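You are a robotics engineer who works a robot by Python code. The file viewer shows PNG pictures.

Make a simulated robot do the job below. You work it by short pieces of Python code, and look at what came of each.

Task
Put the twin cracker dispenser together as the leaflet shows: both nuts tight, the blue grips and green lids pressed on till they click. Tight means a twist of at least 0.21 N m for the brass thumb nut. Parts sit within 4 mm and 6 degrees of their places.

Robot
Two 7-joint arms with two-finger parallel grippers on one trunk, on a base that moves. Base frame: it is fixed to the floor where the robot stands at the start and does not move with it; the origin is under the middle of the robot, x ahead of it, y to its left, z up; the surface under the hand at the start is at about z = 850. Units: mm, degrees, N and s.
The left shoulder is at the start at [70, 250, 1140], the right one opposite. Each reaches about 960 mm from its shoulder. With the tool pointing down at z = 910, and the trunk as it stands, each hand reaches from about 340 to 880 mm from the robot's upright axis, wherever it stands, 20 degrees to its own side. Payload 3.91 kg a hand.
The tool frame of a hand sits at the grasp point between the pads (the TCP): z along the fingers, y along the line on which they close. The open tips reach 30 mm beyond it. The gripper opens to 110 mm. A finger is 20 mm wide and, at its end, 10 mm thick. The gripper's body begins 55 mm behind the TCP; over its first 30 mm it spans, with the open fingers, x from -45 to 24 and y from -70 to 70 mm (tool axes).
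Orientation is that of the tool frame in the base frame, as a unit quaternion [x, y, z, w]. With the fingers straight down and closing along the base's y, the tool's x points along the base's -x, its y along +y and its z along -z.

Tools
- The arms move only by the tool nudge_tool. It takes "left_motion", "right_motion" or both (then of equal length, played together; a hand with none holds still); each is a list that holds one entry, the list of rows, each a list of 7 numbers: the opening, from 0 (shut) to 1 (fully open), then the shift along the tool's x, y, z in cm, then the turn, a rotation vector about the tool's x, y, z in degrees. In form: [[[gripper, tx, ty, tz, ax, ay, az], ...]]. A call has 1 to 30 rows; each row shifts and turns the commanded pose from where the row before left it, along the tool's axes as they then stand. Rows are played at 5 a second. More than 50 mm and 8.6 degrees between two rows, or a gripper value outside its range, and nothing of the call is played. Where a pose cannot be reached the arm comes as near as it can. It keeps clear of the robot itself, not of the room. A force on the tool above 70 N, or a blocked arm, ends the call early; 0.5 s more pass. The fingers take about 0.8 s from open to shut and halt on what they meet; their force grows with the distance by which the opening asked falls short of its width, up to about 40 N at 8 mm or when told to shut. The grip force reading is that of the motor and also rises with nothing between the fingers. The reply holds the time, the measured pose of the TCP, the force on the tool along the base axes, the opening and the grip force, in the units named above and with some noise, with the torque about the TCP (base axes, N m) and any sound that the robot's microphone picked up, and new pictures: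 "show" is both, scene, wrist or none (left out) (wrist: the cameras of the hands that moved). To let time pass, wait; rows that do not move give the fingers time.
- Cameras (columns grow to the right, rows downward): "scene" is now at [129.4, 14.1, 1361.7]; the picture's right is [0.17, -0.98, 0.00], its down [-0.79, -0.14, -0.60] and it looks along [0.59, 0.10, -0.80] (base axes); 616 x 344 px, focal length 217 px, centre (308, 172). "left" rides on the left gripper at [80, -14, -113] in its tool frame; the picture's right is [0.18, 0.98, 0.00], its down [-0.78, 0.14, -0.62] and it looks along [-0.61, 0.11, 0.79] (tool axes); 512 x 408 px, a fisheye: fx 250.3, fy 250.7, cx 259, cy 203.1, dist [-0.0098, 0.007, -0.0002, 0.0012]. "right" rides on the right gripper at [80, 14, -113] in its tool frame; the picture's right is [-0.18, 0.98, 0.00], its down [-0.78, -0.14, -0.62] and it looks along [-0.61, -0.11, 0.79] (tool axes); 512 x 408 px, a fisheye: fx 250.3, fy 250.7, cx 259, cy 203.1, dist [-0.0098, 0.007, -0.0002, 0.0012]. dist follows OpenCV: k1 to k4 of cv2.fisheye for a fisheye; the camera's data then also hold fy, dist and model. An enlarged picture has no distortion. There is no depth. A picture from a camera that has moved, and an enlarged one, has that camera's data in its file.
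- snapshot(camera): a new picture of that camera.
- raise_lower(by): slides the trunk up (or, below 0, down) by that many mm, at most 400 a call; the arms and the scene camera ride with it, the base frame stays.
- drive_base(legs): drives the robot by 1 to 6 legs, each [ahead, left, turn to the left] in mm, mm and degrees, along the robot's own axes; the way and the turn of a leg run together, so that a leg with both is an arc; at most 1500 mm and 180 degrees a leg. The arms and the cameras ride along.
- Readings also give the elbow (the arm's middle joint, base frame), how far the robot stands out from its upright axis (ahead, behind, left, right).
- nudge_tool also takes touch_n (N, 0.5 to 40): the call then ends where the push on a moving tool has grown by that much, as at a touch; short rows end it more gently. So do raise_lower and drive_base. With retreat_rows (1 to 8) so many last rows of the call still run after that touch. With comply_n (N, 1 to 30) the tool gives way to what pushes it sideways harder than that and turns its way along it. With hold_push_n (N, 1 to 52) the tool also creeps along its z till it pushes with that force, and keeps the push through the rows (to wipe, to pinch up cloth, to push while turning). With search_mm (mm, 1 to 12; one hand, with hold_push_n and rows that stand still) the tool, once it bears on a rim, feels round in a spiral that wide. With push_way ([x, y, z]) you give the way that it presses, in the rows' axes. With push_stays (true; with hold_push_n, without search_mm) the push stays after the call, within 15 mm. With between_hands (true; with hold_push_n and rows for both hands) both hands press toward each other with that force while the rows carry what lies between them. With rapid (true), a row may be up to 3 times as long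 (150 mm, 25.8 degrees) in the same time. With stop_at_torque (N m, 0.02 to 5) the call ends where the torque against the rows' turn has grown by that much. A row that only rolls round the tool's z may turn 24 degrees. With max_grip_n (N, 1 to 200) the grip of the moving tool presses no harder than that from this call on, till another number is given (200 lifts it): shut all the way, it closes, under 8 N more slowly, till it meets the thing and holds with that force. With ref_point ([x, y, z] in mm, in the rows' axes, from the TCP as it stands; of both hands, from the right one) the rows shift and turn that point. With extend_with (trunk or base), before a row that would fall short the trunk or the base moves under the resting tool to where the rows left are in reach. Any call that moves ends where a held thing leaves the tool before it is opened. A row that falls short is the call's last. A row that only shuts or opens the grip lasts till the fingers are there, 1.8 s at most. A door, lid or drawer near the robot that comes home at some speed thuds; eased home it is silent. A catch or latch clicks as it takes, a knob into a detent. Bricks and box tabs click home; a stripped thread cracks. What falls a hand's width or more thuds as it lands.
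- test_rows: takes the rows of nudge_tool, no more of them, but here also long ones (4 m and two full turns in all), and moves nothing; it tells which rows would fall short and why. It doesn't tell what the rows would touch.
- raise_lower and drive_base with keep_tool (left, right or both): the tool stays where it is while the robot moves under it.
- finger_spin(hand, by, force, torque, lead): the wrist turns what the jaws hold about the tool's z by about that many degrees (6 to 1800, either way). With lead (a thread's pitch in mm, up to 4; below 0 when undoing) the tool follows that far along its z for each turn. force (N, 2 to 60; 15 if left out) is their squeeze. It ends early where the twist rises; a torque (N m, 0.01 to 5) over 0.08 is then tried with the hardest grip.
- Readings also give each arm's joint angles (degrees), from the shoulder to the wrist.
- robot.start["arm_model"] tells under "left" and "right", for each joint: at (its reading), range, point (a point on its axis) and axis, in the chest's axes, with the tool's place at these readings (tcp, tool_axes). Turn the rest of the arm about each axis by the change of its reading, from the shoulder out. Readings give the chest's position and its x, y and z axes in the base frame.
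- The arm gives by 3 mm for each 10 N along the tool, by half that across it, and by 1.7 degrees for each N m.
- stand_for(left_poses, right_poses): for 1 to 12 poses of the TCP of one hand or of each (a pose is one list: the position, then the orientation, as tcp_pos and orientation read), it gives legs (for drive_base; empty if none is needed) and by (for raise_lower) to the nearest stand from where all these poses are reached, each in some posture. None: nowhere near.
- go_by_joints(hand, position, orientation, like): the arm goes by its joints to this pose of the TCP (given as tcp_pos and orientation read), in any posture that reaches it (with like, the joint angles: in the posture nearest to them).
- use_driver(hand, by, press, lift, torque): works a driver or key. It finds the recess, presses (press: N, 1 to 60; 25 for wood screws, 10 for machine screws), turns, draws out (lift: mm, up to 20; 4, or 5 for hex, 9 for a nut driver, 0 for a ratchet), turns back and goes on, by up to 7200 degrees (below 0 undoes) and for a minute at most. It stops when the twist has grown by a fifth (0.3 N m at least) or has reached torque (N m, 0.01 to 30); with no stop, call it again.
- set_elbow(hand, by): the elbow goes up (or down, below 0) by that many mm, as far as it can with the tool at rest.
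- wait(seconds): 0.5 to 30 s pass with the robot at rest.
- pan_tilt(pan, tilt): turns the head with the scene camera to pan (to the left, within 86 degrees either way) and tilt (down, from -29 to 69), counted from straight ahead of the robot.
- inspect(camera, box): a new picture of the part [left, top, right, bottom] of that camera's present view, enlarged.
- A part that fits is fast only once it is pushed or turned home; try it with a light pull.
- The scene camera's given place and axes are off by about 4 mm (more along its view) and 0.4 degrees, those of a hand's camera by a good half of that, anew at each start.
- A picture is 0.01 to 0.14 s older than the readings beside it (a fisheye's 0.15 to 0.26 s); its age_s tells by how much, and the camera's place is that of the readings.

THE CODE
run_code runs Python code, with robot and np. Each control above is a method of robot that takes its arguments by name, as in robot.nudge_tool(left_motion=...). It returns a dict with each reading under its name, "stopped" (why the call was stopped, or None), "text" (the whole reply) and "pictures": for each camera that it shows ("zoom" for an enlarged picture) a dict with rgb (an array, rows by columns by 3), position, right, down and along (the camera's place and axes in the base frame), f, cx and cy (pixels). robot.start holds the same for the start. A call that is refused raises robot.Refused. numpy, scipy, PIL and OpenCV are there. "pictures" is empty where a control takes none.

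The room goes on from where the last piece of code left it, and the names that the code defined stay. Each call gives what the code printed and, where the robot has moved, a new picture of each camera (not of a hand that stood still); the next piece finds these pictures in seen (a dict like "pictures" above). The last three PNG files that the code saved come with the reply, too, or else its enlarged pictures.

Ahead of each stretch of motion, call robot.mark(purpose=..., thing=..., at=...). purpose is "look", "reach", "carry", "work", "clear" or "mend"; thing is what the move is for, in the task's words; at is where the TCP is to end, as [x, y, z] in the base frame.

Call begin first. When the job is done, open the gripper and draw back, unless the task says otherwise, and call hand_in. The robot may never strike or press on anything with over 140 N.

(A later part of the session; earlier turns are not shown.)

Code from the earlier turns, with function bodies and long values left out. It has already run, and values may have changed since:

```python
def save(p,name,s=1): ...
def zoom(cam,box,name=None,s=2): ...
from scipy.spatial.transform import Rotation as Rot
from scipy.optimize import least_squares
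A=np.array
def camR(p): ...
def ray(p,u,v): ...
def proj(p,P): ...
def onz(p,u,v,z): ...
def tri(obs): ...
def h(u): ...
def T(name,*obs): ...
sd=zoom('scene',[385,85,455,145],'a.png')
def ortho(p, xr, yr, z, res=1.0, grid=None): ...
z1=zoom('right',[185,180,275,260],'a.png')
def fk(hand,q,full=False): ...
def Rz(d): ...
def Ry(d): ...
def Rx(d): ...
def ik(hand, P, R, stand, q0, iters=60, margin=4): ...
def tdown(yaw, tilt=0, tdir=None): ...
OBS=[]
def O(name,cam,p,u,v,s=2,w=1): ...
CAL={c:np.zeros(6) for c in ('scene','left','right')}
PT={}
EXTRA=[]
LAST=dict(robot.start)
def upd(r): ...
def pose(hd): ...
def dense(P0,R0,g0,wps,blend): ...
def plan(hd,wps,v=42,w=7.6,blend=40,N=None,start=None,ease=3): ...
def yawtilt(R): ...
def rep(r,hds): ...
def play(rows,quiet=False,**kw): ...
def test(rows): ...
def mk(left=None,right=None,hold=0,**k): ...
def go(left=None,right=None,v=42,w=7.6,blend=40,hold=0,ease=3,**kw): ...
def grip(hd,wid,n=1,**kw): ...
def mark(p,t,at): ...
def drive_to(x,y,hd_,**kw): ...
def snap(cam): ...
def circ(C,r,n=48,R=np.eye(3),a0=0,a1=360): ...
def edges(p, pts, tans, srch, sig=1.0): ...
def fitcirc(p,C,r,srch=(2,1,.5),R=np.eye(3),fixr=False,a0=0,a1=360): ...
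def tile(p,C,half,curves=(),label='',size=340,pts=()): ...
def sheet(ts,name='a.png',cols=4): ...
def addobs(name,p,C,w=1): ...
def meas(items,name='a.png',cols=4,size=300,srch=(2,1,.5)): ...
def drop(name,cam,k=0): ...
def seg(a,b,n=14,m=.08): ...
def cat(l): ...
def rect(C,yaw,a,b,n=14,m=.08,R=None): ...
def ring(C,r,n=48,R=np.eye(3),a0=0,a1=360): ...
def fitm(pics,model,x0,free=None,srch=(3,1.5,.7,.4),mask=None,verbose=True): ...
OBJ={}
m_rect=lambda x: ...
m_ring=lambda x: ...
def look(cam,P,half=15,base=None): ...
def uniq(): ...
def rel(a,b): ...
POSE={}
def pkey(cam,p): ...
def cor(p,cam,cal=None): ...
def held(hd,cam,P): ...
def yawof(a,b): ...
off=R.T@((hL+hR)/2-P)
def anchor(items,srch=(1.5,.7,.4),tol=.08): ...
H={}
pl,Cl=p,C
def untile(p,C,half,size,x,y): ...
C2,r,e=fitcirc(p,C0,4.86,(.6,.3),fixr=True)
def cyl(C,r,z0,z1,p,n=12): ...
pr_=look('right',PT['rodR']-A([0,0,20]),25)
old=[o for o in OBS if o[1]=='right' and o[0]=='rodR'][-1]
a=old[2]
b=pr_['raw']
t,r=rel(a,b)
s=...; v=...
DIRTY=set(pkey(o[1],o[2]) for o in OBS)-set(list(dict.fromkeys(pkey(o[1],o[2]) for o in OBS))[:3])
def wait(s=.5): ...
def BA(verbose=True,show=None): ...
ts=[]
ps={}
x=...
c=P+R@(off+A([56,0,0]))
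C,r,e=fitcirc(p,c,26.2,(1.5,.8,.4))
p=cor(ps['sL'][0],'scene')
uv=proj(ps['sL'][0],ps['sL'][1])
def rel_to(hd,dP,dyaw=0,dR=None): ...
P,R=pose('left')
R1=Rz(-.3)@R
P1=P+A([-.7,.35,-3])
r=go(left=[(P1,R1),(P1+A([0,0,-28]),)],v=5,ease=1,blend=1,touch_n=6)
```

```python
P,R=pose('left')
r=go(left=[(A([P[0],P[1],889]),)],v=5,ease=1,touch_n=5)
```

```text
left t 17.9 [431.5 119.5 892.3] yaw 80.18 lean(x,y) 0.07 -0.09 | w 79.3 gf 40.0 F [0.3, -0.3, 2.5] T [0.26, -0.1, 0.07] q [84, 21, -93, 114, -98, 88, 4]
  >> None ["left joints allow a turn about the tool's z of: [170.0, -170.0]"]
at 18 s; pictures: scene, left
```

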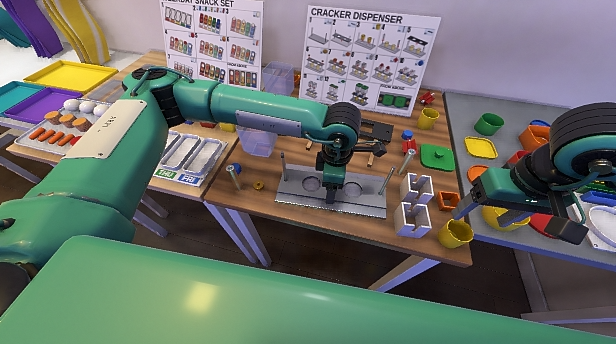

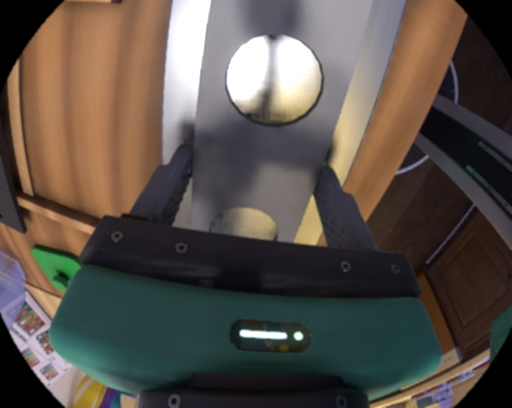

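```python
print(r['text'][:900])
ts=[]
for c in ([392,127,870],[405,255,868],[365,-10,868]):
    p=look('scene',c,25); ts.append(tile(p,A(c),24,size=400))
sheet(ts)
```

```text
time: 17.9
left_tcp_pos: [431.5, 119.5, 892.3]
left_orientation: [-0.644, 0.765, -0.001, 0.0]
left_wrist_force: [0.3, -0.3, 2.5]
left_torque: [0.26, -0.1, 0.07]
left_gripper_width: 79.3
left_grasp_force: 40.0
left_joint angles: [83.9, 20.8, -92.9, 114.0, -97.5, 87.7, 3.6]
left_elbow: [494.1, 485.7, 1102.1]
right_tcp_pos: [297.6, -155.2, 989.5]
right_orientation: [0.086, 0.996, 0.004, 0.0]
right_wrist_force: [0.9, 0.6, 0.4]
right_torque: [0.03, 0.0, 0.02]
right_gripper_width: 75.8
right_grasp_force: 0.0
right_joint angles: [90.5, 73.2, -82.3, 140.9, -83.6, 94.6, -112.1]
right_elbow: [85.8, -457.0, 1144.9]
left joints allow a turn about the tool's z of: [170.0, -170.0]
trunk travel left (down, up): [-575.0, 365.0]
robot x, y, heading: [-11.7, 196.9, -10.0]
stands out: [518.0, 290.0, 435.0, 698.0]
chest position: [-8.4, 194.2, 1142.5]
chest axes: [[0.9849, -0.173, -0.0032], [0.173, 0.9849,
at 18 s; pictures: a.png
```

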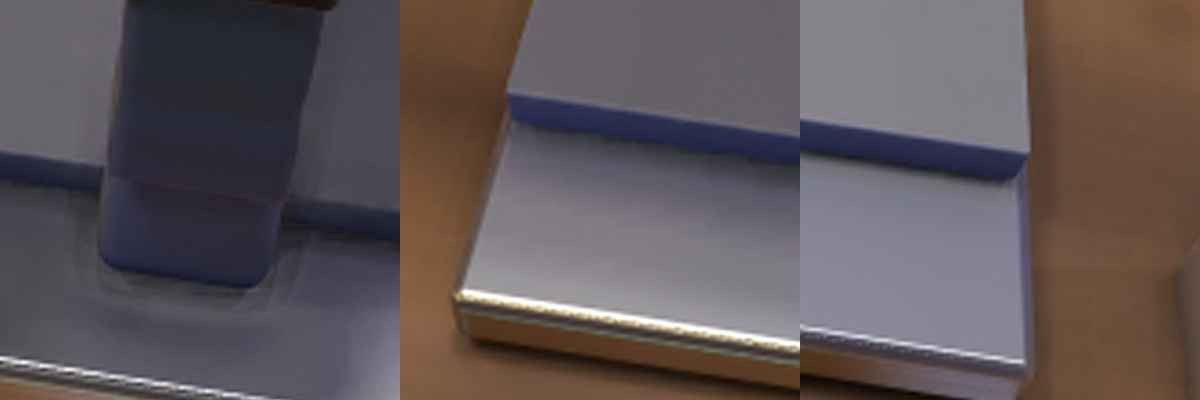

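```python
BA(False)
x=OBJ['cupN']; ps=[look('scene',x[:3],45),look('right',x[:3],45)]
m_rim=lambda x:cat([ring(x[:3],x[3]),ring(x[:3],x[3]-x[4])])
x=fitm(ps,m_ring,x[:4],None,(5,3,1.5)); x=fitm(ps,m_rim,[*x[:3],x[3]+.7,1.5],None,(.7,.4)); OBJ['cupN']=x
ts=[tile(p,x[:3],45,[m_rim(x)[0]],'cupN',420) for p in ps]
for p in ps:
    xb=fitm([p],lambda y:ring([x[0],x[1],y[0]],y[1],24,a0=150,a1=230),[853,25],[0],(4,2,1))
sheet(ts)
print(PT['spL'],PT['spR'])
```

```text
fit [ 298.55 -153.42  903.81   26.31] med err 0.20
fit [ 298.66 -153.46  903.44   26.43    0.36] med err 0.12
fit [850.26  25.  ] med err 0.11
fit [854.1  25. ] med err 0.35
[441.22 377.53 941.47] [496.55 -88.04 941.24]
at 18 s; pictures: a.png
```

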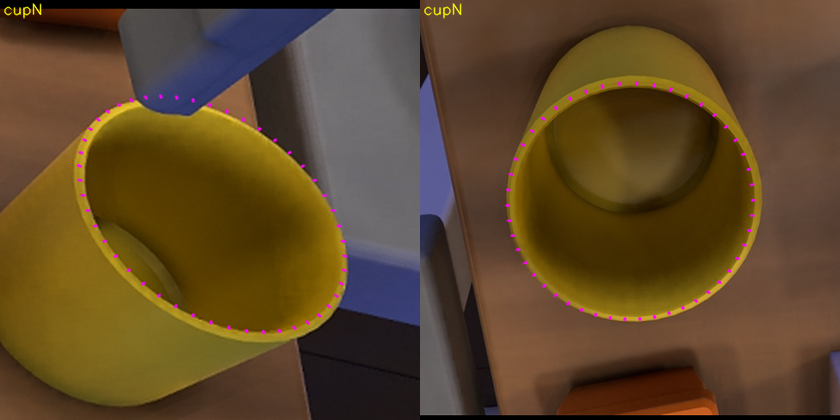

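```python
def fitp(pics,model,x0,free=None,srch=(3,1.5,.7,.4),verbose=True):
    # like fitm, but the model may depend on the picture
    x=A(x0,float).copy(); free=list(range(len(x))) if free is None else list(free)
    for sm in srch:
        E=[]
        for p in pics:
            pts,tn=model(x,p); c=pts.mean(0); sc_=np.linalg.norm(proj(p,c+p['right'])-proj(p,c)); e,n,g=edges(p,pts,tn,max(1.5,sm*sc_))
            E.append((e,n,np.clip(g/(np.median(g[g>0])+1e-6),0,1),sc_))
        def f(y):
            xx=x.copy(); xx[free]=y
            return np.concatenate([((proj(p,model(xx,p)[0])-e)*n).sum(1)*wt/sc_ for p,(e,n,wt,sc_) in zip(pics,E)]+[(y-x[free])*.02])
        s=least_squares(f,x[free],loss='cauchy',f_scale=max(.15,sm/4)); x[free]=s.x
    if verbose: print('fit',x,'med err %.2f'%np.median(np.abs(s.fun[np.abs(s.fun)>1e-9])))
    return x
def m_cup(x,p):
    v=x[:3]-p['position']; a=np.degrees(np.arctan2(v[1],v[0]))
    return cat([ring(x[:3],x[3],30,a0=a-85,a1=a+85),ring(x[:3],x[3]-x[4],30,a0=a+95,a1=a+265)])
x=fitp(ps,m_cup,[298.2,-154,904.5,27,1.7],[0,1,2,3],(1.5,.8,.4)); OBJ['cupN']=x
sheet([tile(p,x[:3],45,[m_cup(x,p)[0]],'cupN',300) for p in ps])
P,R=pose('left'); sp=PT['spL']
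mark('clear','grey plate',P+A([0,0,140]))
r=grip('left',94)
mark('reach','yellow cup and spacer',[x[0],x[1],915])
rows=mk(left=[(P+A([0,0,150]),None,None,50),(A([sp[0],sp[1]-20,1045]),tdown(80),50/110),(A([sp[0],sp[1],990]),None,44/110)],right=[(A([x[0],x[1],915]),tdown(-10),72/110)],hold=1)
r=play(rows)
```

```text
fit [ 297.86 -153.27  902.87   26.87    1.7 ] med err 0.07
left t 18.5 [431.4 119.6 892.3] yaw 80.18 lean(x,y) -0.10 -0.24 | w 94.2 gf 0.0 F [0.4, -0.6, 2.3] T [-0.01, -0.08, 0.01] q [84, 21, -93, 114, -98, 88, 4]
  >> None ["left joints allow a turn about the tool's z of: [170.0, -170.0]"]
left t 22.3 [441.3 377.2 989. ] yaw 79.77 lean(x,y) -0.15 0.18 | w 43.9 gf 0.1 F [0.1, 0.9, -0.1] T [0.02, -0.01, 0.01] q [88, 63, -81, 133, -85, 96, -20]
right t 22.3 [ 297.3 -154.2  914.2] yaw -9.87 lean(x,y) -0.35 -0.08 | w 73.0 gf 0.0 F [-0.2, 0.1, 0.4] T [0.02, 0.0, -0.03] q [84, 73, -90, 141, -96, 88, -112]
  >> None ["left joints allow a turn about the tool's z of: [150.0, -190.0]", "right joints allow a turn about the tool's z of: [280.0, -60.0]"]
at 22 s; pictures: scene, right, left, a.png
```

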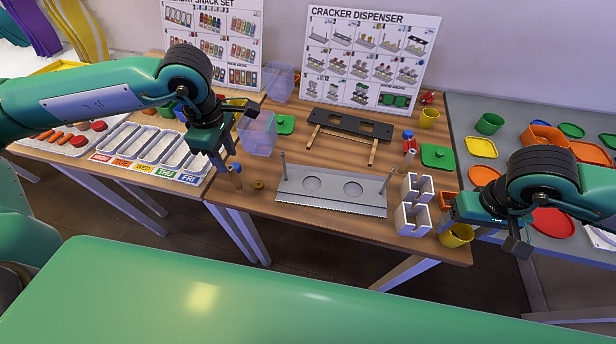

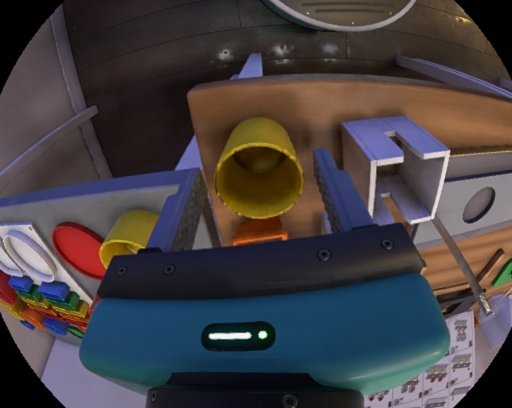

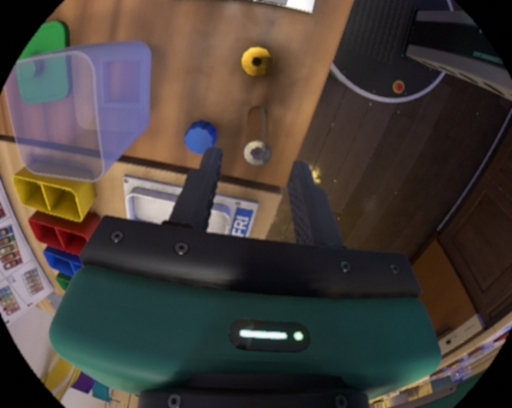

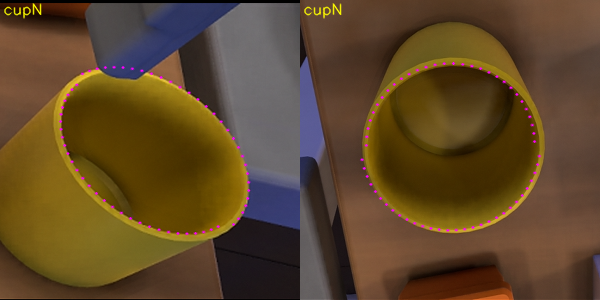

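```python
EXTRA.append(lambda P,c:[(P['bFR'][2]-862.7)/.6])
r=grip('right',0,max_grip_n=20)
anchor([('scene',n) for n in('kL','kR','rodL','rodR','spR','nut1')]+[('left','spL'),('left','nut1'),('right','rodR')])
BA(show=['rodL','rodR','spL','spR','nut1','bFR','kL','kR','gL'])
rc_=(PT['rodL']+PT['rodR'])/2; ry=yawof(PT['rodL'],PT['rodR']); dv=Rz(ry)@A([1.,0,0]); ts=[]
for n,s_ in(('cA',1),('cB',-1)):
    c=A([*(rc_+s_*55.9*dv)[:2],868.8]); p=look('scene',c,36); C,r,e=fitcirc(p,c,26.2,(1.5,.8,.4)); print(n,C,C-c,r,e); OBJ[n]=C; ts.append(tile(p,C,36,[circ(C,r,36)],n,300,[C]))
P,R=pose('right'); x=OBJ['cupN']; p=look('right',x[:3],40); x2=fitp([p],m_cup,[*P[:2],903,26.87,1.7],[0,1,2],(2,1,.4)); print('cup in tool',R.T@(x2[:3]-P)); ts.append(tile(p,x2[:3],40,[m_cup(x2,p)[0]],'cup',300))
sheet(ts)
```

```text
right t 23.6 [ 296.4 -153.4  916.1] yaw -9.87 lean(x,y) -0.11 0.01 | w 52.4 gf 17.2 F [0.0, -1.6, 1.2] T [-0.01, -0.05, 0.01] q [84, 73, -90, 141, -96, 87, -112]
  >> None ["right joints allow a turn about the tool's z of: [280.0, -60.0]"]
scene kL [ 0.06 -0.17] r 4.79 e 0.03 
scene kR [-0.06 -0.25] r 4.81 e 0.02 
scene rodL [ 0.06 -0.12] r 2.95 e 0.01 
scene rodR [ 0.01 -0.23] r 2.95 e 0.01 
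scene spR [-0.12 -0.17] r 9.97 e 0.02 
scene nut1 [ 0.02 -0.18] r 4.36 e 0.01 
left spL [0.25 0.65] r 9.72 e 0.04 
left nut1 [0.61 0.01] r 4.68 e 0.07 
right rodR [-2.37 -2.55] r 2.92 e 0.03 REJECTED
scene [-0.27  1.75 -2.03 -0.44  0.17 -0.06] +- [0.99 1.   1.34 0.09 0.08 0.08]
left [ 1.16  0.97  1.35  0.12 -0.03 -0.05] +- [0.56 0.66 0.83 0.1  0.09 0.09]
right [ 2.1  -1.13 -0.45 -0.22  0.04 -0.28] +- [0.91 0.92 1.07 0.1  0.1  0.1 ]
bFR [469.57 -32.09 862.75] +- [0.75 0.71 0.56] s0.7 r0.4 l0.2 r0.5 l0.0
gL [629.59 200.3  872.63] +- [0.53 0.47 0.67] s0.1 r0.2 l0.1 l0.0 l0.0 s0.0 r0.0 l0.1 s0.0
kL [730.91 163.2  873.66] +- [0.68 0.57 0.73] s0.3 l0.1 l0.1 s0.1 l0.0 s0.1 s0.1 s0.0
kR [643.   -76.68 873.64] +- [0.82 0.76 0.71] s0.1 r0.0 l0.1 l0.1 s0.1 r0.0 l0.2 s0.0 s0.0 s0.0
nut1 [442.56 321.05 866.39] +- [0.56 0.52 0.66] s0.2 r0.5 l0.1 l0.0 s0.1 r0.1 s0.0 s0.0 s0.0 l0.1
rodL [453.58 245.71 986.54] +- [0.52 0.47 0.65] s0.1 r0.4 l0.0 s0.1 r0.1 s0.0 s0.0
rodR [409.32  -5.82 986.66] +- [0.72 0.66 0.69] s0.1 s0.1 r0.1 r0.0 s0.0 s0.0
spL [441.35 377.59 941.56] +- [0.56 0.58 0.67] s0.1 l0.1 s0.0 s0.1 s0.1 l0.1
spR [496.51 -87.91 941.29] +- [0.78 0.75 0.67] s0.2 r0.1 s0.0 r0.1 s0.0 s0.0 s0.1
cA [442.48 175.04 868.8 ] [1.34 0.04 0.  ] 26.260788709745633 0.028418260173487093
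cB [423.15  64.71 868.8 ] [ 1.38 -0.18  0.  ] 26.26582304395285 0.034382252793368887
fit [ 294.08 -152.48  908.76   26.87    1.7 ] med err 0.08
cup in tool [2.43 0.51 7.35]
at 24 s; pictures: scene, right, a.png
```

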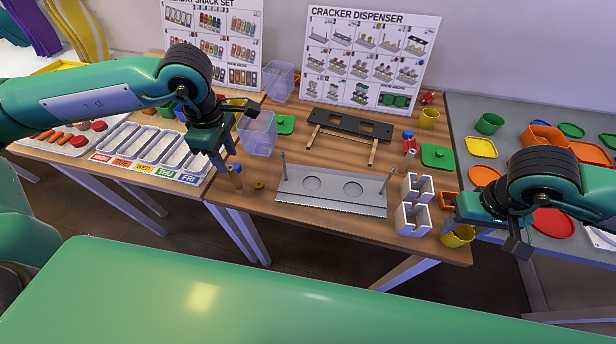

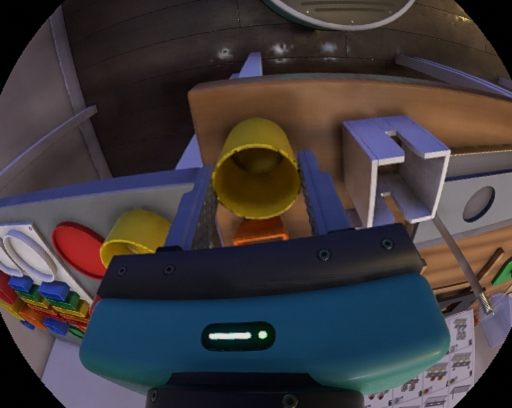

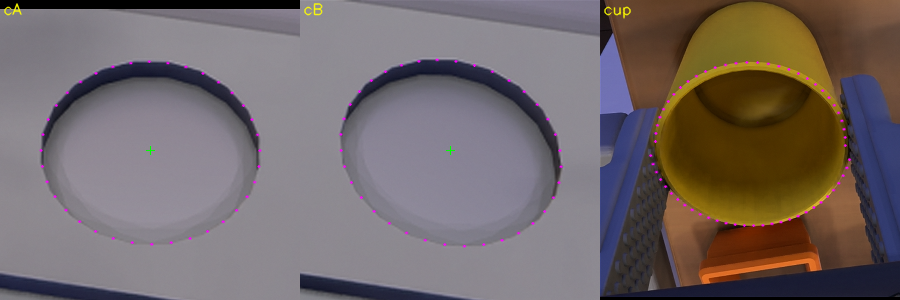

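```python
p=look('right',PT['rodR'],14); C,r_,e=fitcirc(p,PT['rodR']+A([-2.4,-2.5,0]),2.96,(1,.5,.3)); print(C,r_,e); addobs('rodR',p,C); BA(False)
P,R=pose('right'); c=OBJ['cB']; tgt=A([c[0]-.4,c[1],938])
rows=mk(right=[(P+A([0,0,85]),None),(A([325,-45,1010]),tdown(-55)),(A([375,62,995]),tdown(-98)),(tgt+A([0,0,25]),tdown(-100)),(tgt,)],hold=2,blend=35)
print(test(rows)); mark('carry','yellow cup',tgt); r=play(rows)
ts=[]; pv={}
for cam in('scene','right'):
    p=look(cam,tgt-A([0,0,45]),55); pv[cam]=p; ts.append(tile(p,tgt-A([0,0,45]),55,[circ(c,26.2,36)],cam,600))
sheet(ts)
```

```text
[407.    -8.34 986.66] 2.937724281112623 0.0209401046479356
every row is in reach
right t 28.4 [423.5  63.2 936.4] yaw -100.07 lean(x,y) 0.05 -0.41 | w 52.5 gf 17.2 F [-0.9, -0.2, -0.8] T [0.02, 0.02, -0.02] q [91, 29, -93, 119, -91, 87, 0]
  >> None ["right joints allow a turn about the tool's z of: [170.0, -170.0]"]
at 28 s; pictures: scene, right, a.png
```

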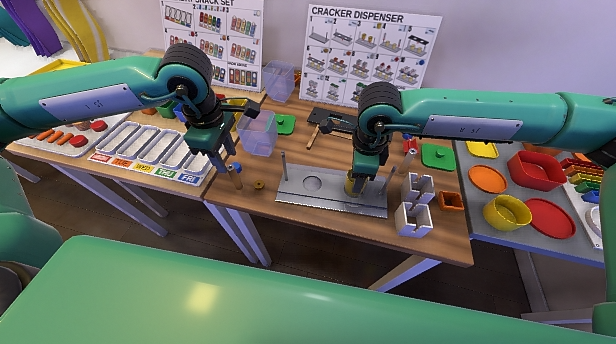

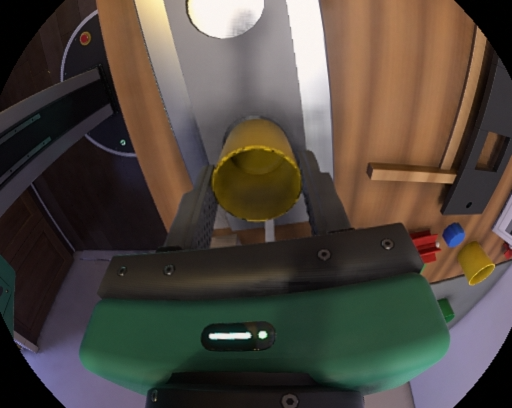

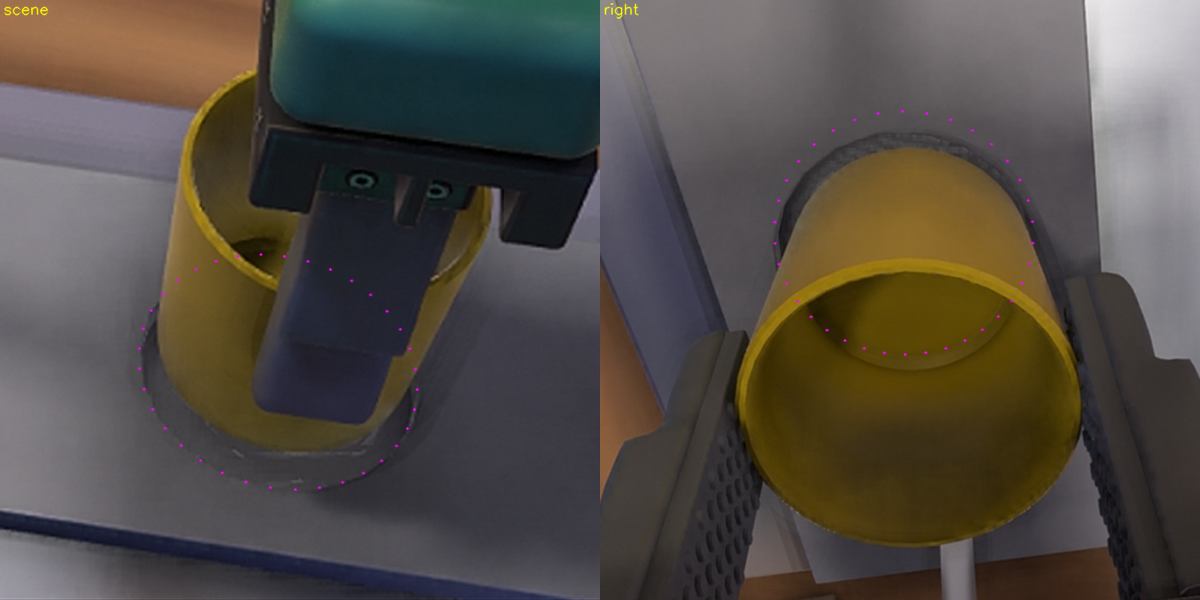

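```python
r=wait(); rep(r,['right']); P,R=pose('right')
anchor([('scene',n) for n in('kL','rodL','nut1','spL')]); BA(False)
pv={cam:look(cam,tgt-A([0,0,45]),55) for cam in('scene','right')}
c=OBJ['cB']; ts=[]
hs=fitm([pv['scene']],lambda x:ring(x,26.25,30,a0=80,a1=290),c,[0,1],(1.5,.8,.4))
hr=fitm([pv['right']],lambda x:ring(x,26.25,30,a0=-15,a1=175),c+A([-.7,-4,0]),[0,1],(1.5,.8,.4))
xs=fitp([pv['scene']],lambda x,p:ring(x[:3],x[3],30,a0=60,a1=170),[*P[:2],925,27],[0,1],(3,1.5,.8,.4))
ts.append(tile(pv['scene'],tgt-A([0,0,45]),55,[circ(hs,26.25,36),circ(xs[:3],27,36)],'s',600))
xr=fitp([pv['right']],lambda x,p:ring(x[:3],x[3],40),[*P[:2],926,27],[0,1,2],(4,2,1,.4))
ts.append(tile(pv['right'],tgt-A([0,0,45]),55,[circ(hr,26.25,36),circ(xr[:3],27,36)],'r',600))
sheet(ts)
b=snap('right'); print('cam in tool',R.T@(b['position']-P), R.T@(b['raw']['position']-P))
for n,r0 in(('kR',4.83),):
    p=look('right',PT[n],14); C,r_,e=fitcirc(p,PT[n],r0,(5,2,1,.4)); print(n,C-PT[n],r_,e)
p=look('right',OBJ['cA'],40); C,r_,e=fitcirc(p,OBJ['cA'],26.25,(5,2,1,.4)); print('cA',C-OBJ['cA'],r_,e)
```

```text
right t 28.9 [423.5  63.3 936.5] yaw -100.07 lean(x,y) 0.05 -0.41 | w 52.5 gf 17.6 F [-0.4, 0.6, -0.2] T [0.0, -0.03, -0.01] q [91, 29, -93, 119, -91, 87, 0]
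scene kL [ 0.08 -0.14] r 4.82 e 0.02 
scene rodL [ 0.06 -0.09] r 2.94 e 0.01 
scene nut1 [-0.02 -0.12] r 4.36 e 0.01 
scene spL [ 0.06 -0.11] r 9.91 e 0.02 
fit [423.25  64.63 868.8 ] med err 0.05
fit [421.96  62.35 868.8 ] med err 0.05
fit [428.16  61.7  925.    27.  ] med err 0.05
fit [422.66  58.22 923.69  27.  ] med err 0.05
cam in tool [  81.21   16.41 -112.49] [  80.19   14.09 -112.43]
kR [-1.46 -1.32  0.  ] 4.830221860825379 0.021652304684330284
cA [-1.25 -3.07  0.  ] 25.167118551295058 0.06054239842165646
at 29 s; pictures: scene, a.png
```

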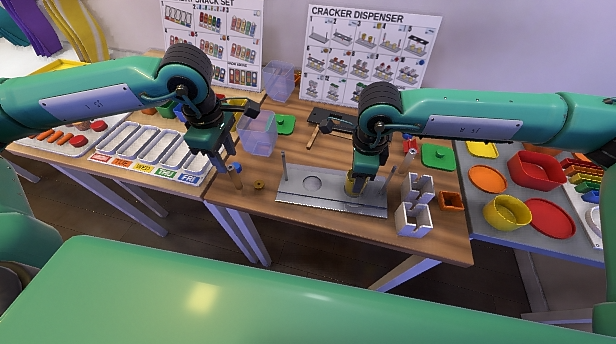

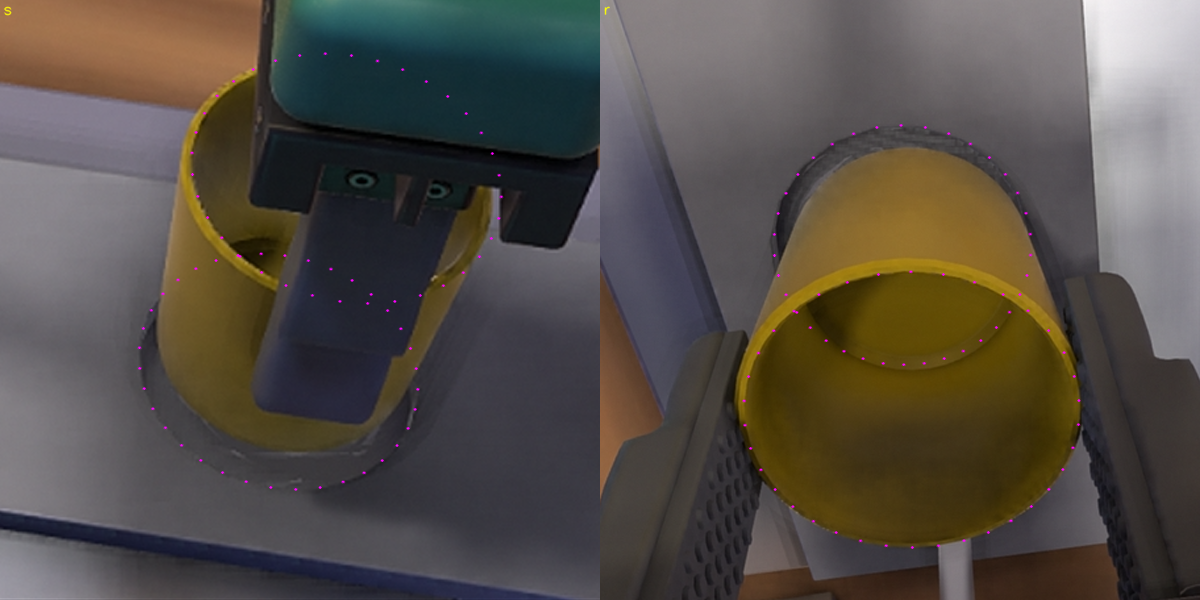

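```python
addobs('cB',pv['scene'],hs); addobs('cB',pv['right'],hr)
p=look('right',PT['kR'],14); C,r_,e=fitcirc(p,PT['kR']+A([-1.4,-1.3,0]),4.83,(1,.4)); addobs('kR',p,C)
BA(show=['cB','rodL','rodR','spR','kR'])
def chan(p,fn,gain=2.):
    q={k:v for k,v in p.items() if k!='_g'}; I=p['rgb'].astype(float); v=np.clip(fn(I[...,0],I[...,1],I[...,2])*gain,0,255); q['rgb']=np.dstack([v]*3).astype(np.uint8); return q
yel=lambda r,g,b:np.clip((np.minimum(r,g*1.15)-b)/(r+g+b+20),0,.3)*400
pv={k:cor(v,k) for k,v in pv.items()}
def arcto(p,C,r,w=60,n=24,away=False):
    v=p['position']-A(C); a=np.degrees(np.arctan2(v[1],v[0]))+(180 if away else 0); return ring(C,r,n,a0=a-w,a1=a+w)
cB=PT['cB']
Y=[chan(pv[k],yel) for k in('scene','right')]
xb=fitp(Y,lambda x,p:arcto(p,x[:3],x[3],80 if p['cam']=='scene' else 55),[cB[0],cB[1],873.3,24],[0,1,3],(3,1.5,.8,.4))
print('foot - hole',xb[:3]-cB)
sheet([tile(pv[k],tgt-A([0,0,55]),45,[circ(xb[:3],xb[3],36),circ(cB,26.25,60)],k,500) for k in pv])
```

```text
scene [-0.3   2.31 -3.58 -0.44  0.2  -0.03] +- [0.81 0.87 1.08 0.08 0.07 0.06]
left [ 1.59  0.91  0.68  0.1  -0.04 -0.03] +- [0.5  0.64 0.72 0.09 0.08 0.08]
right [ 1.42 -1.89 -2.05 -0.24  0.01 -0.25] +- [0.63 0.73 0.77 0.1  0.1  0.08]
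cB [421.94  64.34 869.51] +- [0.54 0.42 0.96] s0.1 r0.0
kR [642.44 -77.61 873.56] +- [0.48 0.51 0.69] s0.1 r0.1 l0.1 l0.0 s0.1 r0.0 l0.2 s0.0 s0.0 s0.0 r0.0
rodL [452.87 245.56 986.71] +- [0.4  0.39 0.65] s0.1 r0.4 l0.0 s0.1 r0.1 s0.1 s0.0 s0.1
rodR [408.34  -6.41 986.84] +- [0.42 0.44 0.68] s0.1 s0.1 r0.1 r0.0 s0.1 s0.0 r0.0
spR [495.56 -88.68 941.45] +- [0.45 0.5  0.67] s0.2 r0.1 s0.0 r0.1 s0.0 s0.0 s0.0
fit [424.08  64.17 873.3   22.83] med err 0.07
foot - hole [ 2.14 -0.17  3.79]
at 29 s; pictures: a.png
```

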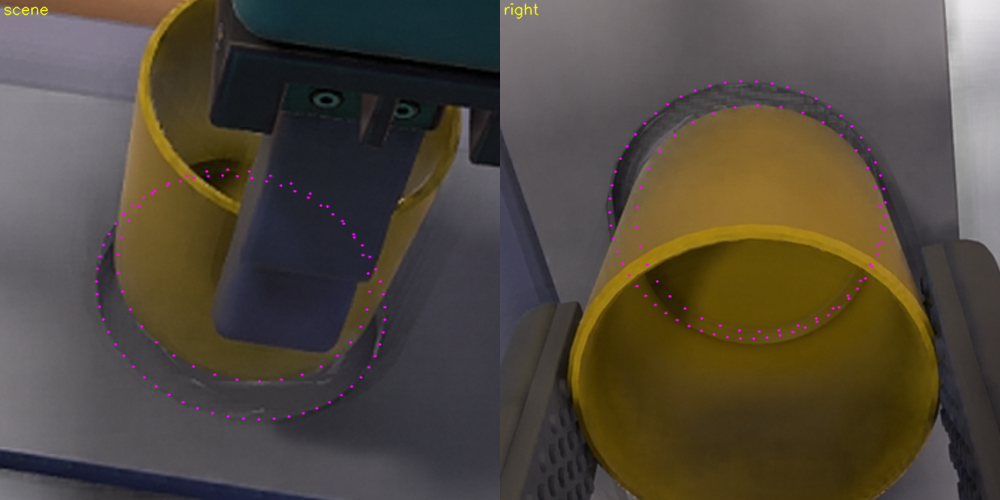

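```python
def short(r): pass
_rep=rep
def rep(r,hds):
    for hd in hds:
        P,R=pose(hd); print(hd,'t',LAST['time'],P,yawtilt(R),'| w',LAST[hd+'_gripper_width'],'gf',LAST[hd+'_grasp_force'],'F',LAST[hd+'_wrist_force'],'T',LAST[hd+'_torque'],'q',np.round(LAST[hd+'_joint angles']).astype(int).tolist())
    std=('time','left_','right_','trunk','robot x','stands','chest','head','left joints allow','right joints allow')
    ex=[l for l in r['text'].split('\n') if not l.startswith(std)]
    if r.get('stopped') or ex: print('  >>',r.get('stopped'),ex)
P,R=pose('right'); P1=P+A([-2,.3,-1])
mark('carry','yellow cup',[P1[0],P1[1],926])
r=go(right=[(P1,),(A([P1[0],P1[1],922.5]),)],v=4,ease=1,blend=1,touch_n=3)
```

```text
right t 30.6 [421.5  63.7 925. ] yaw -100.07 lean(x,y) 0.05 -0.41 | w 52.5 gf 17.2 F [0.2, -0.2, -1.1] T [0.0, 0.03, 0.03] q [90, 28, -94, 119, -92, 87, 1]
  >> stopped in row 5 (right hand): the force on the tool changed by as much as was asked; the commanded pose now lies on the row's line, as far along as the tool got ["stopped in row 5 (right hand): the force on the tool changed by as much as was asked; the commanded pose now lies on the row's line, as far along as the tool got"]
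at 31 s; pictures: scene, right
```

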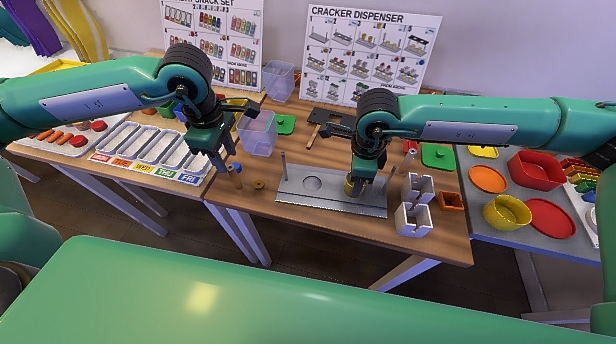

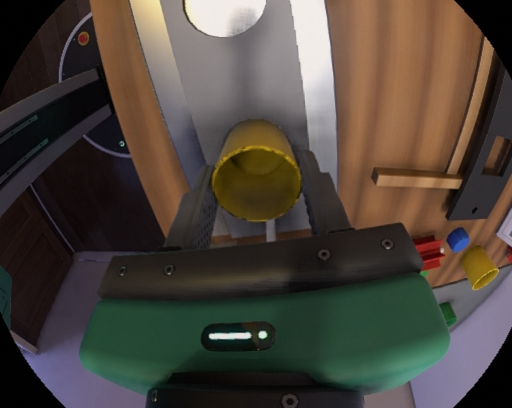

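```python
x=OBJ['cupF']; c0=A([698,-223,906.]); ps=[chan(look('right',c0,50),yel),chan(cor(sd,'scene'),yel),chan(cor(z1,'right'),yel)]
xf=fitp(ps,lambda x,p:arcto(p,x[:3],x[3],95,away=True),[*c0,27],[0,1,2,3],(4,2,1,.4)); OBJ['cupF']=xf
sheet([tile(p,xf[:3],45,[circ(xf[:3],xf[3],36)],'far',300) for p in ps])
```

```text
fit [ 697.96 -222.12  906.79   27.13] med err 0.04
at 31 s; pictures: a.png
```

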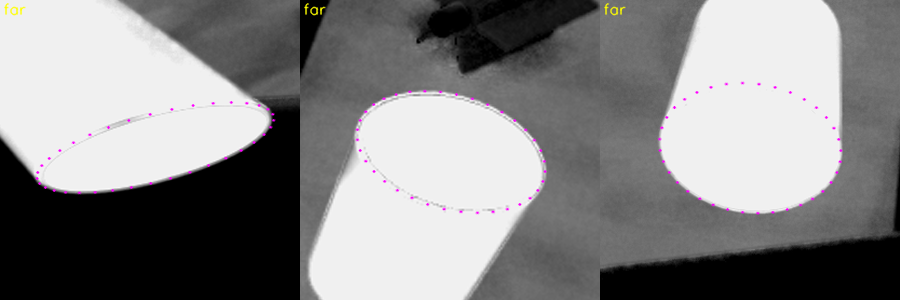

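```python
P,R=pose('right')
mark('clear','yellow cup',P+A([0,0,80])); grip('right',70,quiet=True)
tgt=A([698,-222.1,917])
rows=mk(right=[(P+A([0,0,85]),None,None,30),(A([560,-60,1015]),),(tgt+A([0,0,75]),tdown(-100),74/110),(tgt,)])
print(test(rows)); mark('reach','yellow cup',tgt); r=play(rows); r=grip('right',0,max_grip_n=20)
P,R=pose('right')
p=chan(look('right',xf[:3],45),yel); x2=fitp([p],lambda x,p:arcto(p,x[:3],x[3],80,away=True),xf,[0,1],(4,2,1,.4)); print('rim in tool',R.T@(x2[:3]-P)); rim_tool=R.T@(x2[:3]-P)
c=PT['cB']; p=look('scene',c+A([0,0,25]),50); sheet([tile(p,c+A([0,0,25]),50,[circ(c,26.25,36),circ([c[0],c[1],917],27.1,36)],'cup 1',400)])
```

```text
every row is in reach
right t 34.9 [ 699.8 -221.8  915.6] yaw -100.14 lean(x,y) -0.06 0.25 | w 74.4 gf 0.0 F [0.0, 0.1, -1.1] T [0.0, 0.0, -0.01] q [87, 30, -90, 56, -91, 87, -64]
right t 36.4 [ 699.5 -221.8  915.9] yaw -99.98 lean(x,y) 0.10 0.24 | w 52.6 gf 19.0 F [0.2, 0.0, 0.1] T [0.02, 0.01, 0.02] q [87, 30, -90, 56, -91, 87, -64]
fit [ 698.99 -219.4   906.79   27.13] med err 0.12
rim in tool [ 2.24 -0.92  9.12]
at 36 s; pictures: scene, right, a.png
```

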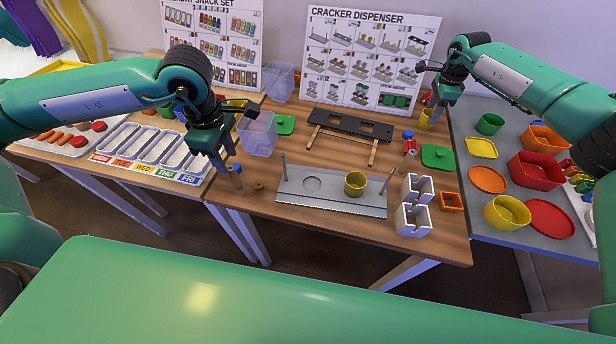

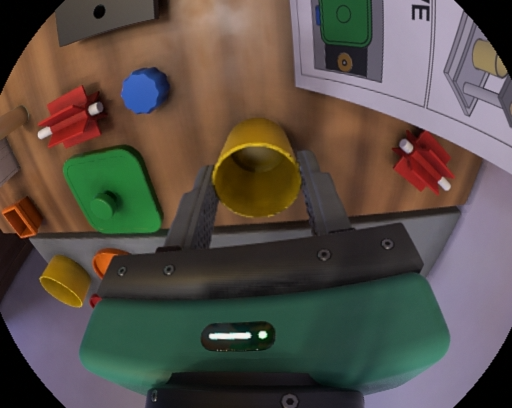

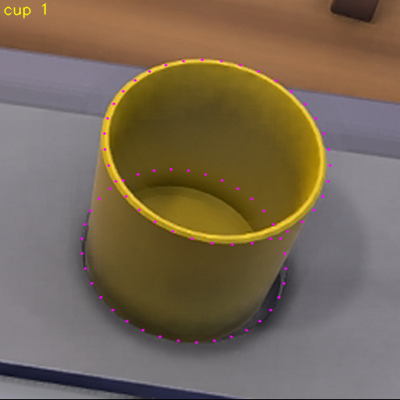

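```python
PIC={}
for n,c,hf in(('rotF',[832,-270,880],50),('rotN',[575,-120,880],50),('gripR',[641,-144,870],30),('lidR',[548,-208,865],65)):
    PIC[n]=[look('right',c,hf)]
anchor([('right','kR'),('left','spL'),('left','nut1'),('scene','rodL'),('scene','rodR'),('scene','kL'),('scene','nut1')],srch=(3,1.5,.7,.4)); BA(show=['spL','spR','rodL','rodR'])
sp=PT['spL']; tgt=A([sp[0],sp[1],938])
mark('reach','spacer',tgt)
r=go(left=[(tgt,tdown(80),40/110)],v=25); r=grip('left',0,max_grip_n=25)
P,R=pose('left'); p=look('left',sp,16); C,r_,e=fitcirc(p,sp,9.9,(2,1,.4)); print('top in tool',R.T@(C-P),r_,e)
sheet([tile(p,C,16,[circ(C,r_,24)],'sp',300)]+[tile(PIC[n][0],A(c),hf,label=n,size=300) for n,c,hf in(('rotF',[832,-270,880],50),('rotN',[575,-120,880],50),('gripR',[641,-144,870],30))])
```

```text
right kR [0.92 0.36] r 5.02 e 0.04 
left spL [1.02 0.54] r 9.63 e 0.04 
left nut1 [1.15 0.8 ] r 4.67 e 0.08 
scene rodL [-0.05 -0.14] r 2.94 e 0.01 
scene rodR [-0.1  -0.22] r 2.95 e 0.01 
scene kL [-0.01 -0.17] r 4.80 e 0.02 
scene nut1 [-0.11 -0.17] r 4.36 e 0.02 
scene [-0.11  2.31 -4.23 -0.44  0.16 -0.06] +- [0.69 0.85 0.87 0.07 0.06 0.05]
left [ 2.04  1.26  0.39  0.12 -0.01 -0.03] +- [0.45 0.6  0.66 0.09 0.07 0.07]
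right [ 1.13 -1.7  -2.01 -0.25  0.06 -0.28] +- [0.54 0.59 0.62 0.09 0.08 0.06]
rodL [452.85 245.83 986.78] +- [0.37 0.35 0.64] s0.1 r0.5 l0.0 s0.1 r0.1 s0.0 s0.0 s0.1 s0.0
rodR [408.4   -6.47 986.91] +- [0.34 0.35 0.67] s0.1 s0.1 r0.1 r0.0 s0.1 s0.0 r0.0 s0.0
spL [440.61 378.13 941.65] +- [0.44 0.46 0.66] s0.1 l0.0 s0.0 s0.1 s0.0 l0.1 s0.0 l0.0
spR [495.79 -88.75 941.44] +- [0.33 0.36 0.66] s0.2 r0.1 s0.0 r0.1 s0.0 s0.0 s0.0
left t 37.8 [441.4 376.7 939.3] yaw 79.77 lean(x,y) -0.40 0.12 | w 40.9 gf 0.1 F [-0.1, -0.6, 0.4] T [-0.02, 0.03, 0.0] q [82, 63, -84, 134, -93, 92, -20]
left t 38.9 [441.3 376.7 939.6] yaw 79.70 lean(x,y) -0.07 0.09 | w 18.7 gf 23.3 F [0.0, -0.3, 0.1] T [-0.03, 0.02, 0.04] q [82, 63, -83, 134, -93, 92, -20]
top in tool [-1.62  0.61 -2.05] 9.94270257708674 0.037913586621926565
at 39 s; pictures: scene, left, a.png
```

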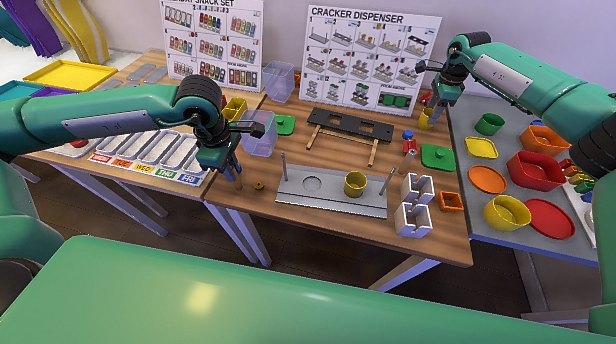

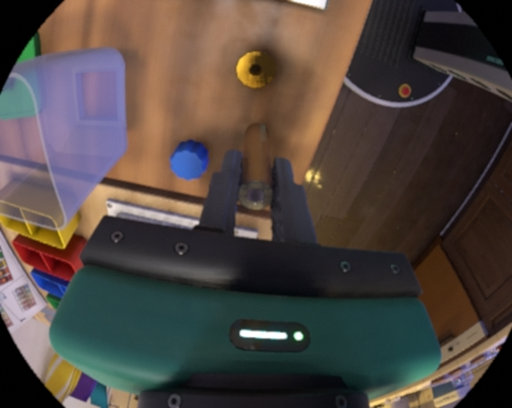

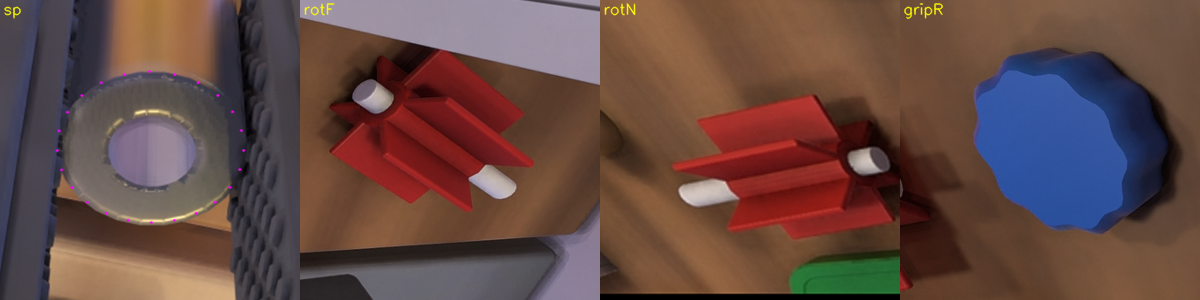

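```python
cA=PT['cB']+(OBJ['cA']-OBJ['cB']); P,R=pose('right'); PL,RL=pose('left'); tgt=A([cA[0]-.5,cA[1]-1.5,936])
rows=mk(right=[(P+A([0,0,80]),),(A([560,20,1005]),),(A([tgt[0]+15,tgt[1]-10,985]),),(tgt+A([0,0,22]),),(tgt,)],blend=35)
rl=plan('left',[(PL+A([0,0,100]),),(A([448,385,1090]),tdown(80))]); rows['left']=rl+[[0,0,0,0,0,0,0]]*(len(rows['right'])-len(rl))
print(test(rows)); mark('carry','yellow cup',tgt); r=play(rows); wait(); P,R=pose('right'); print(P)
pv={cam:look(cam,tgt-A([0,0,50]),55) for cam in('scene','right')}
hs=fitp([pv['scene']],lambda x,p:arcto(p,x,26.25,100,30),cA,[0,1],(2.5,1.5,.8,.4)); hr=fitp([pv['right']],lambda x,p:arcto(p,x,26.25,80,30),cA,[0,1],(2.5,1.5,.8,.4))
xb=fitp([chan(pv[k],yel) for k in pv],lambda x,p:arcto(p,x[:3],x[3],80 if p['cam']=='scene' else 55),[cA[0],cA[1],P[2]-63,23],[0,1,3],(3,1.5,.8,.4))
print('foot-hole',xb[:3]-hs,xb[:3]-hr)
sheet([tile(pv[k],tgt-A([0,0,55]),45,[circ(xb[:3],xb[3],36),circ(hh,26.25,60)],k,450) for k,hh in(('scene',hs),('right',hr))])
```

```text
every row is in reach
right t 43.1 [438.1 172.6 936.8] yaw -99.98 lean(x,y) 0.01 0.16 | w 52.6 gf 19.9 F [0.4, -0.7, -0.9] T [0.0, -0.01, -0.03] q [91, 12, -93, 109, -90, 87, 6]
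left t 43.1 [ 447.5  385.5 1089.2] yaw 80.18 lean(x,y) -0.01 -0.16 | w 18.7 gf 23.1 F [0.0, 0.5, -0.6] T [0.02, 0.02, 0.01] q [98, 61, -74, 128, -72, 105, -20]
[438.1 172.6 936.9]
fit [441.13 175.02 869.61] med err 0.07
fit [440.96 175.41 869.61] med err 0.07
fit [439.74 173.97 873.9   24.25] med err 0.07
foot-hole [-1.39 -1.05  4.29] [-1.22 -1.44  4.29]
at 44 s; pictures: scene, right, left, a.png
```

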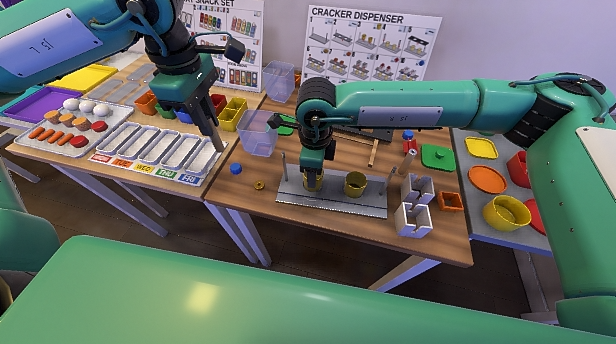

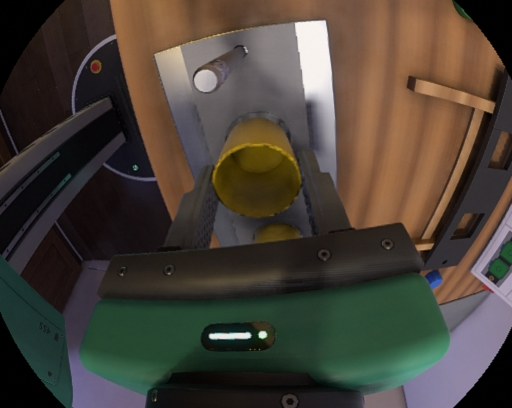

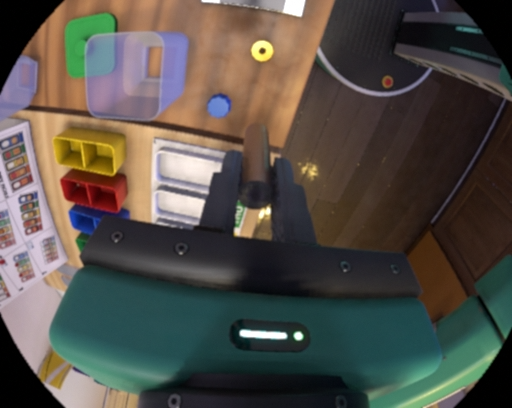

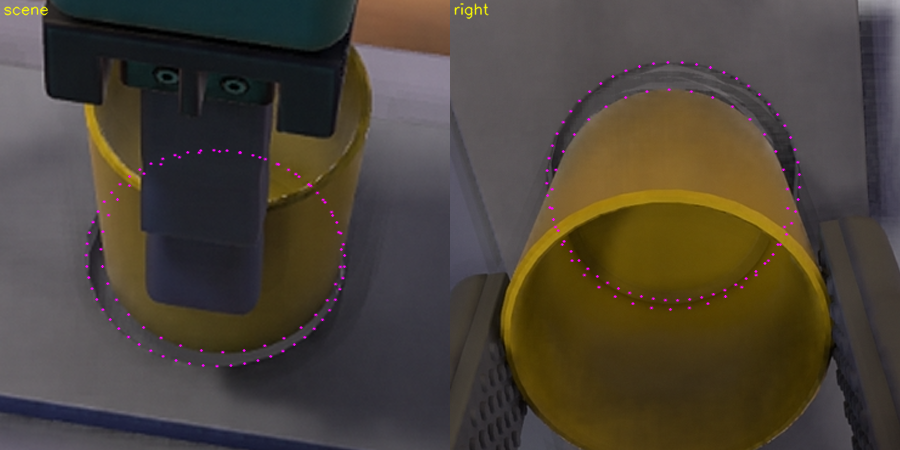

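```python
anchor([('right','rodL'),('left','nut1'),('scene','rodR'),('scene','nut1'),('scene','spR')],srch=(2.5,1.2,.6,.3)); BA(False)
P,R=pose('right'); P1=P+A([1.4,1.2,-1.5])
r=go(right=[(P1,),(A([P1[0],P1[1],922.5]),)],v=4,ease=1,blend=1,touch_n=3)
P,R=pose('right')
if P[2]<927:
    mark('clear','yellow cup',P+A([0,0,80])); grip('right',70,quiet=True)
    sp=PT['spR']; tgt=A([sp[0],sp[1],938]); rl=PT['rodL']; tl=A([rl[0]-.3,rl[1]-1.6,rl[2]+86.6+6])
    rows=mk(right=[(P+A([0,0,85]),None,None,30),(A([500,30,1020]),),(tgt+A([0,0,65]),tdown(-100),42/110),(tgt,)])
    rl_=plan('left',[(tl+A([0,0,8]),),(tl,)]); n=len(rows['right']); print(n,len(rl_))
    rows['left']=[[0,0,0,0,0,0,0]]*(n-len(rl_))+rl_
    mark('reach','spacer',tgt); r=play(rows); r=grip('right',0,max_grip_n=25)
```

```text
right rodL [0.74 0.21] r 2.92 e 0.01 
left nut1 [-0.55  0.37] r 4.97 e 0.03 REJECTED
scene rodR [-0.   -0.22] r 2.96 e 0.01 
scene nut1 [-0.04 -0.18] r 4.39 e 0.02 
scene spR [-0.09 -0.2 ] r 9.99 e 0.02 
right t 45.0 [441.5 174.2 928.9] yaw -99.98 lean(x,y) 0.01 0.16 | w 52.6 gf 19.6 F [0.0, 0.0, 0.2] T [0.0, 0.0, -0.02] q [90, 12, -93, 108, -91, 87, 6]
  >> stopped in row 5 (right hand): the force on the tool changed by as much as was asked; the commanded pose now lies on the row's line, as far along as the tool got ["stopped in row 5 (right hand): the force on the tool changed by as much as was asked; the commanded pose now lies on the row's line, as far along as the tool got"]
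at 45 s; pictures: scene, right, 285_zoom.png, 286_zoom.png, 287_zoom.png
```

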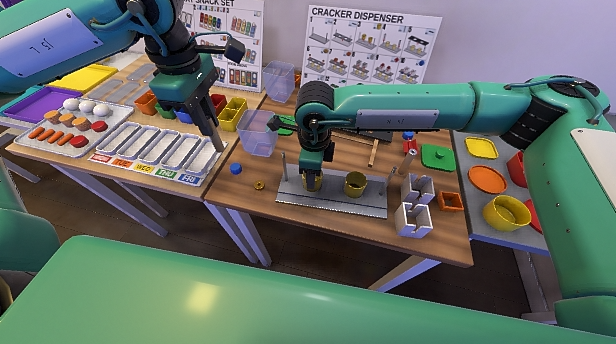

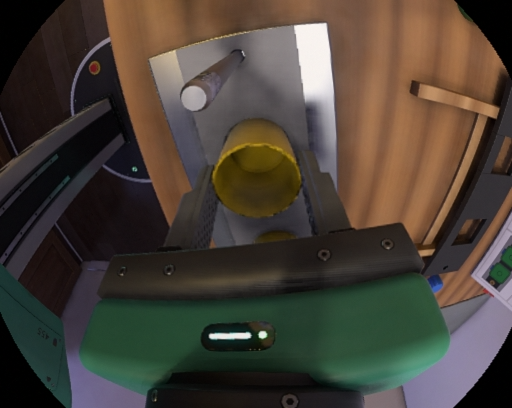

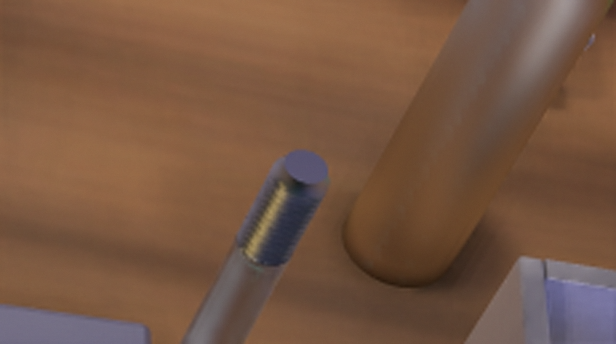

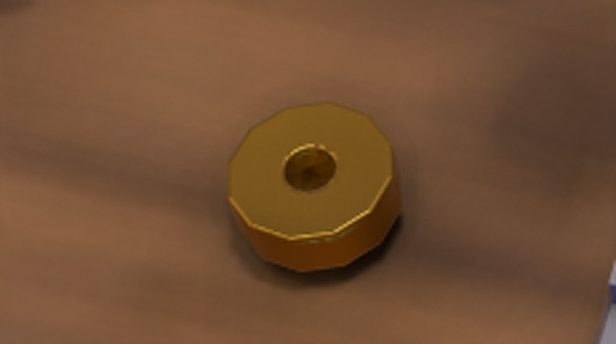

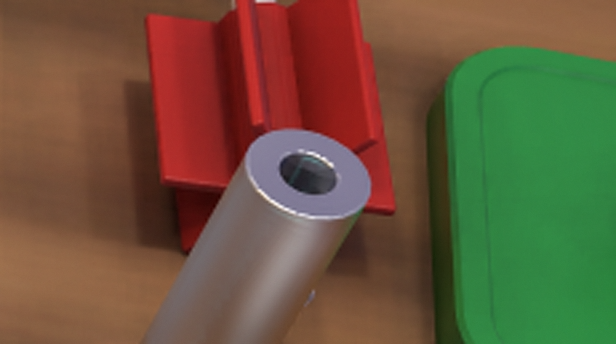

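```python
wait(); P,R=pose('right'); print(P,LAST['right_wrist_force'])
pv={cam:look(cam,A([441,175,880]),45) for cam in('scene','right')}
xb=fitp([chan(pv[k],yel) for k in pv],lambda x,p:cat([ring(x[:3]+A([0,0,0]),x[3],20,a0=a,a1=a+25) for a in((85,255) if p['cam']=='scene' else (10,125))]),[441,175,875,24.5],[0,1,3],(3,1.5,.8,.4))
sheet([tile(pv[k],A([441,175,875]),38,[circ(hh,26.25,60)],k,550) for k,hh in(('scene',hs),('right',hr))])
```

```text
[441.4 174.1 928.9] [1.0, -0.2, -0.3]
fit [441.31 175.43 875.    24.69] med err 0.08
at 46 s; pictures: scene, a.png
```

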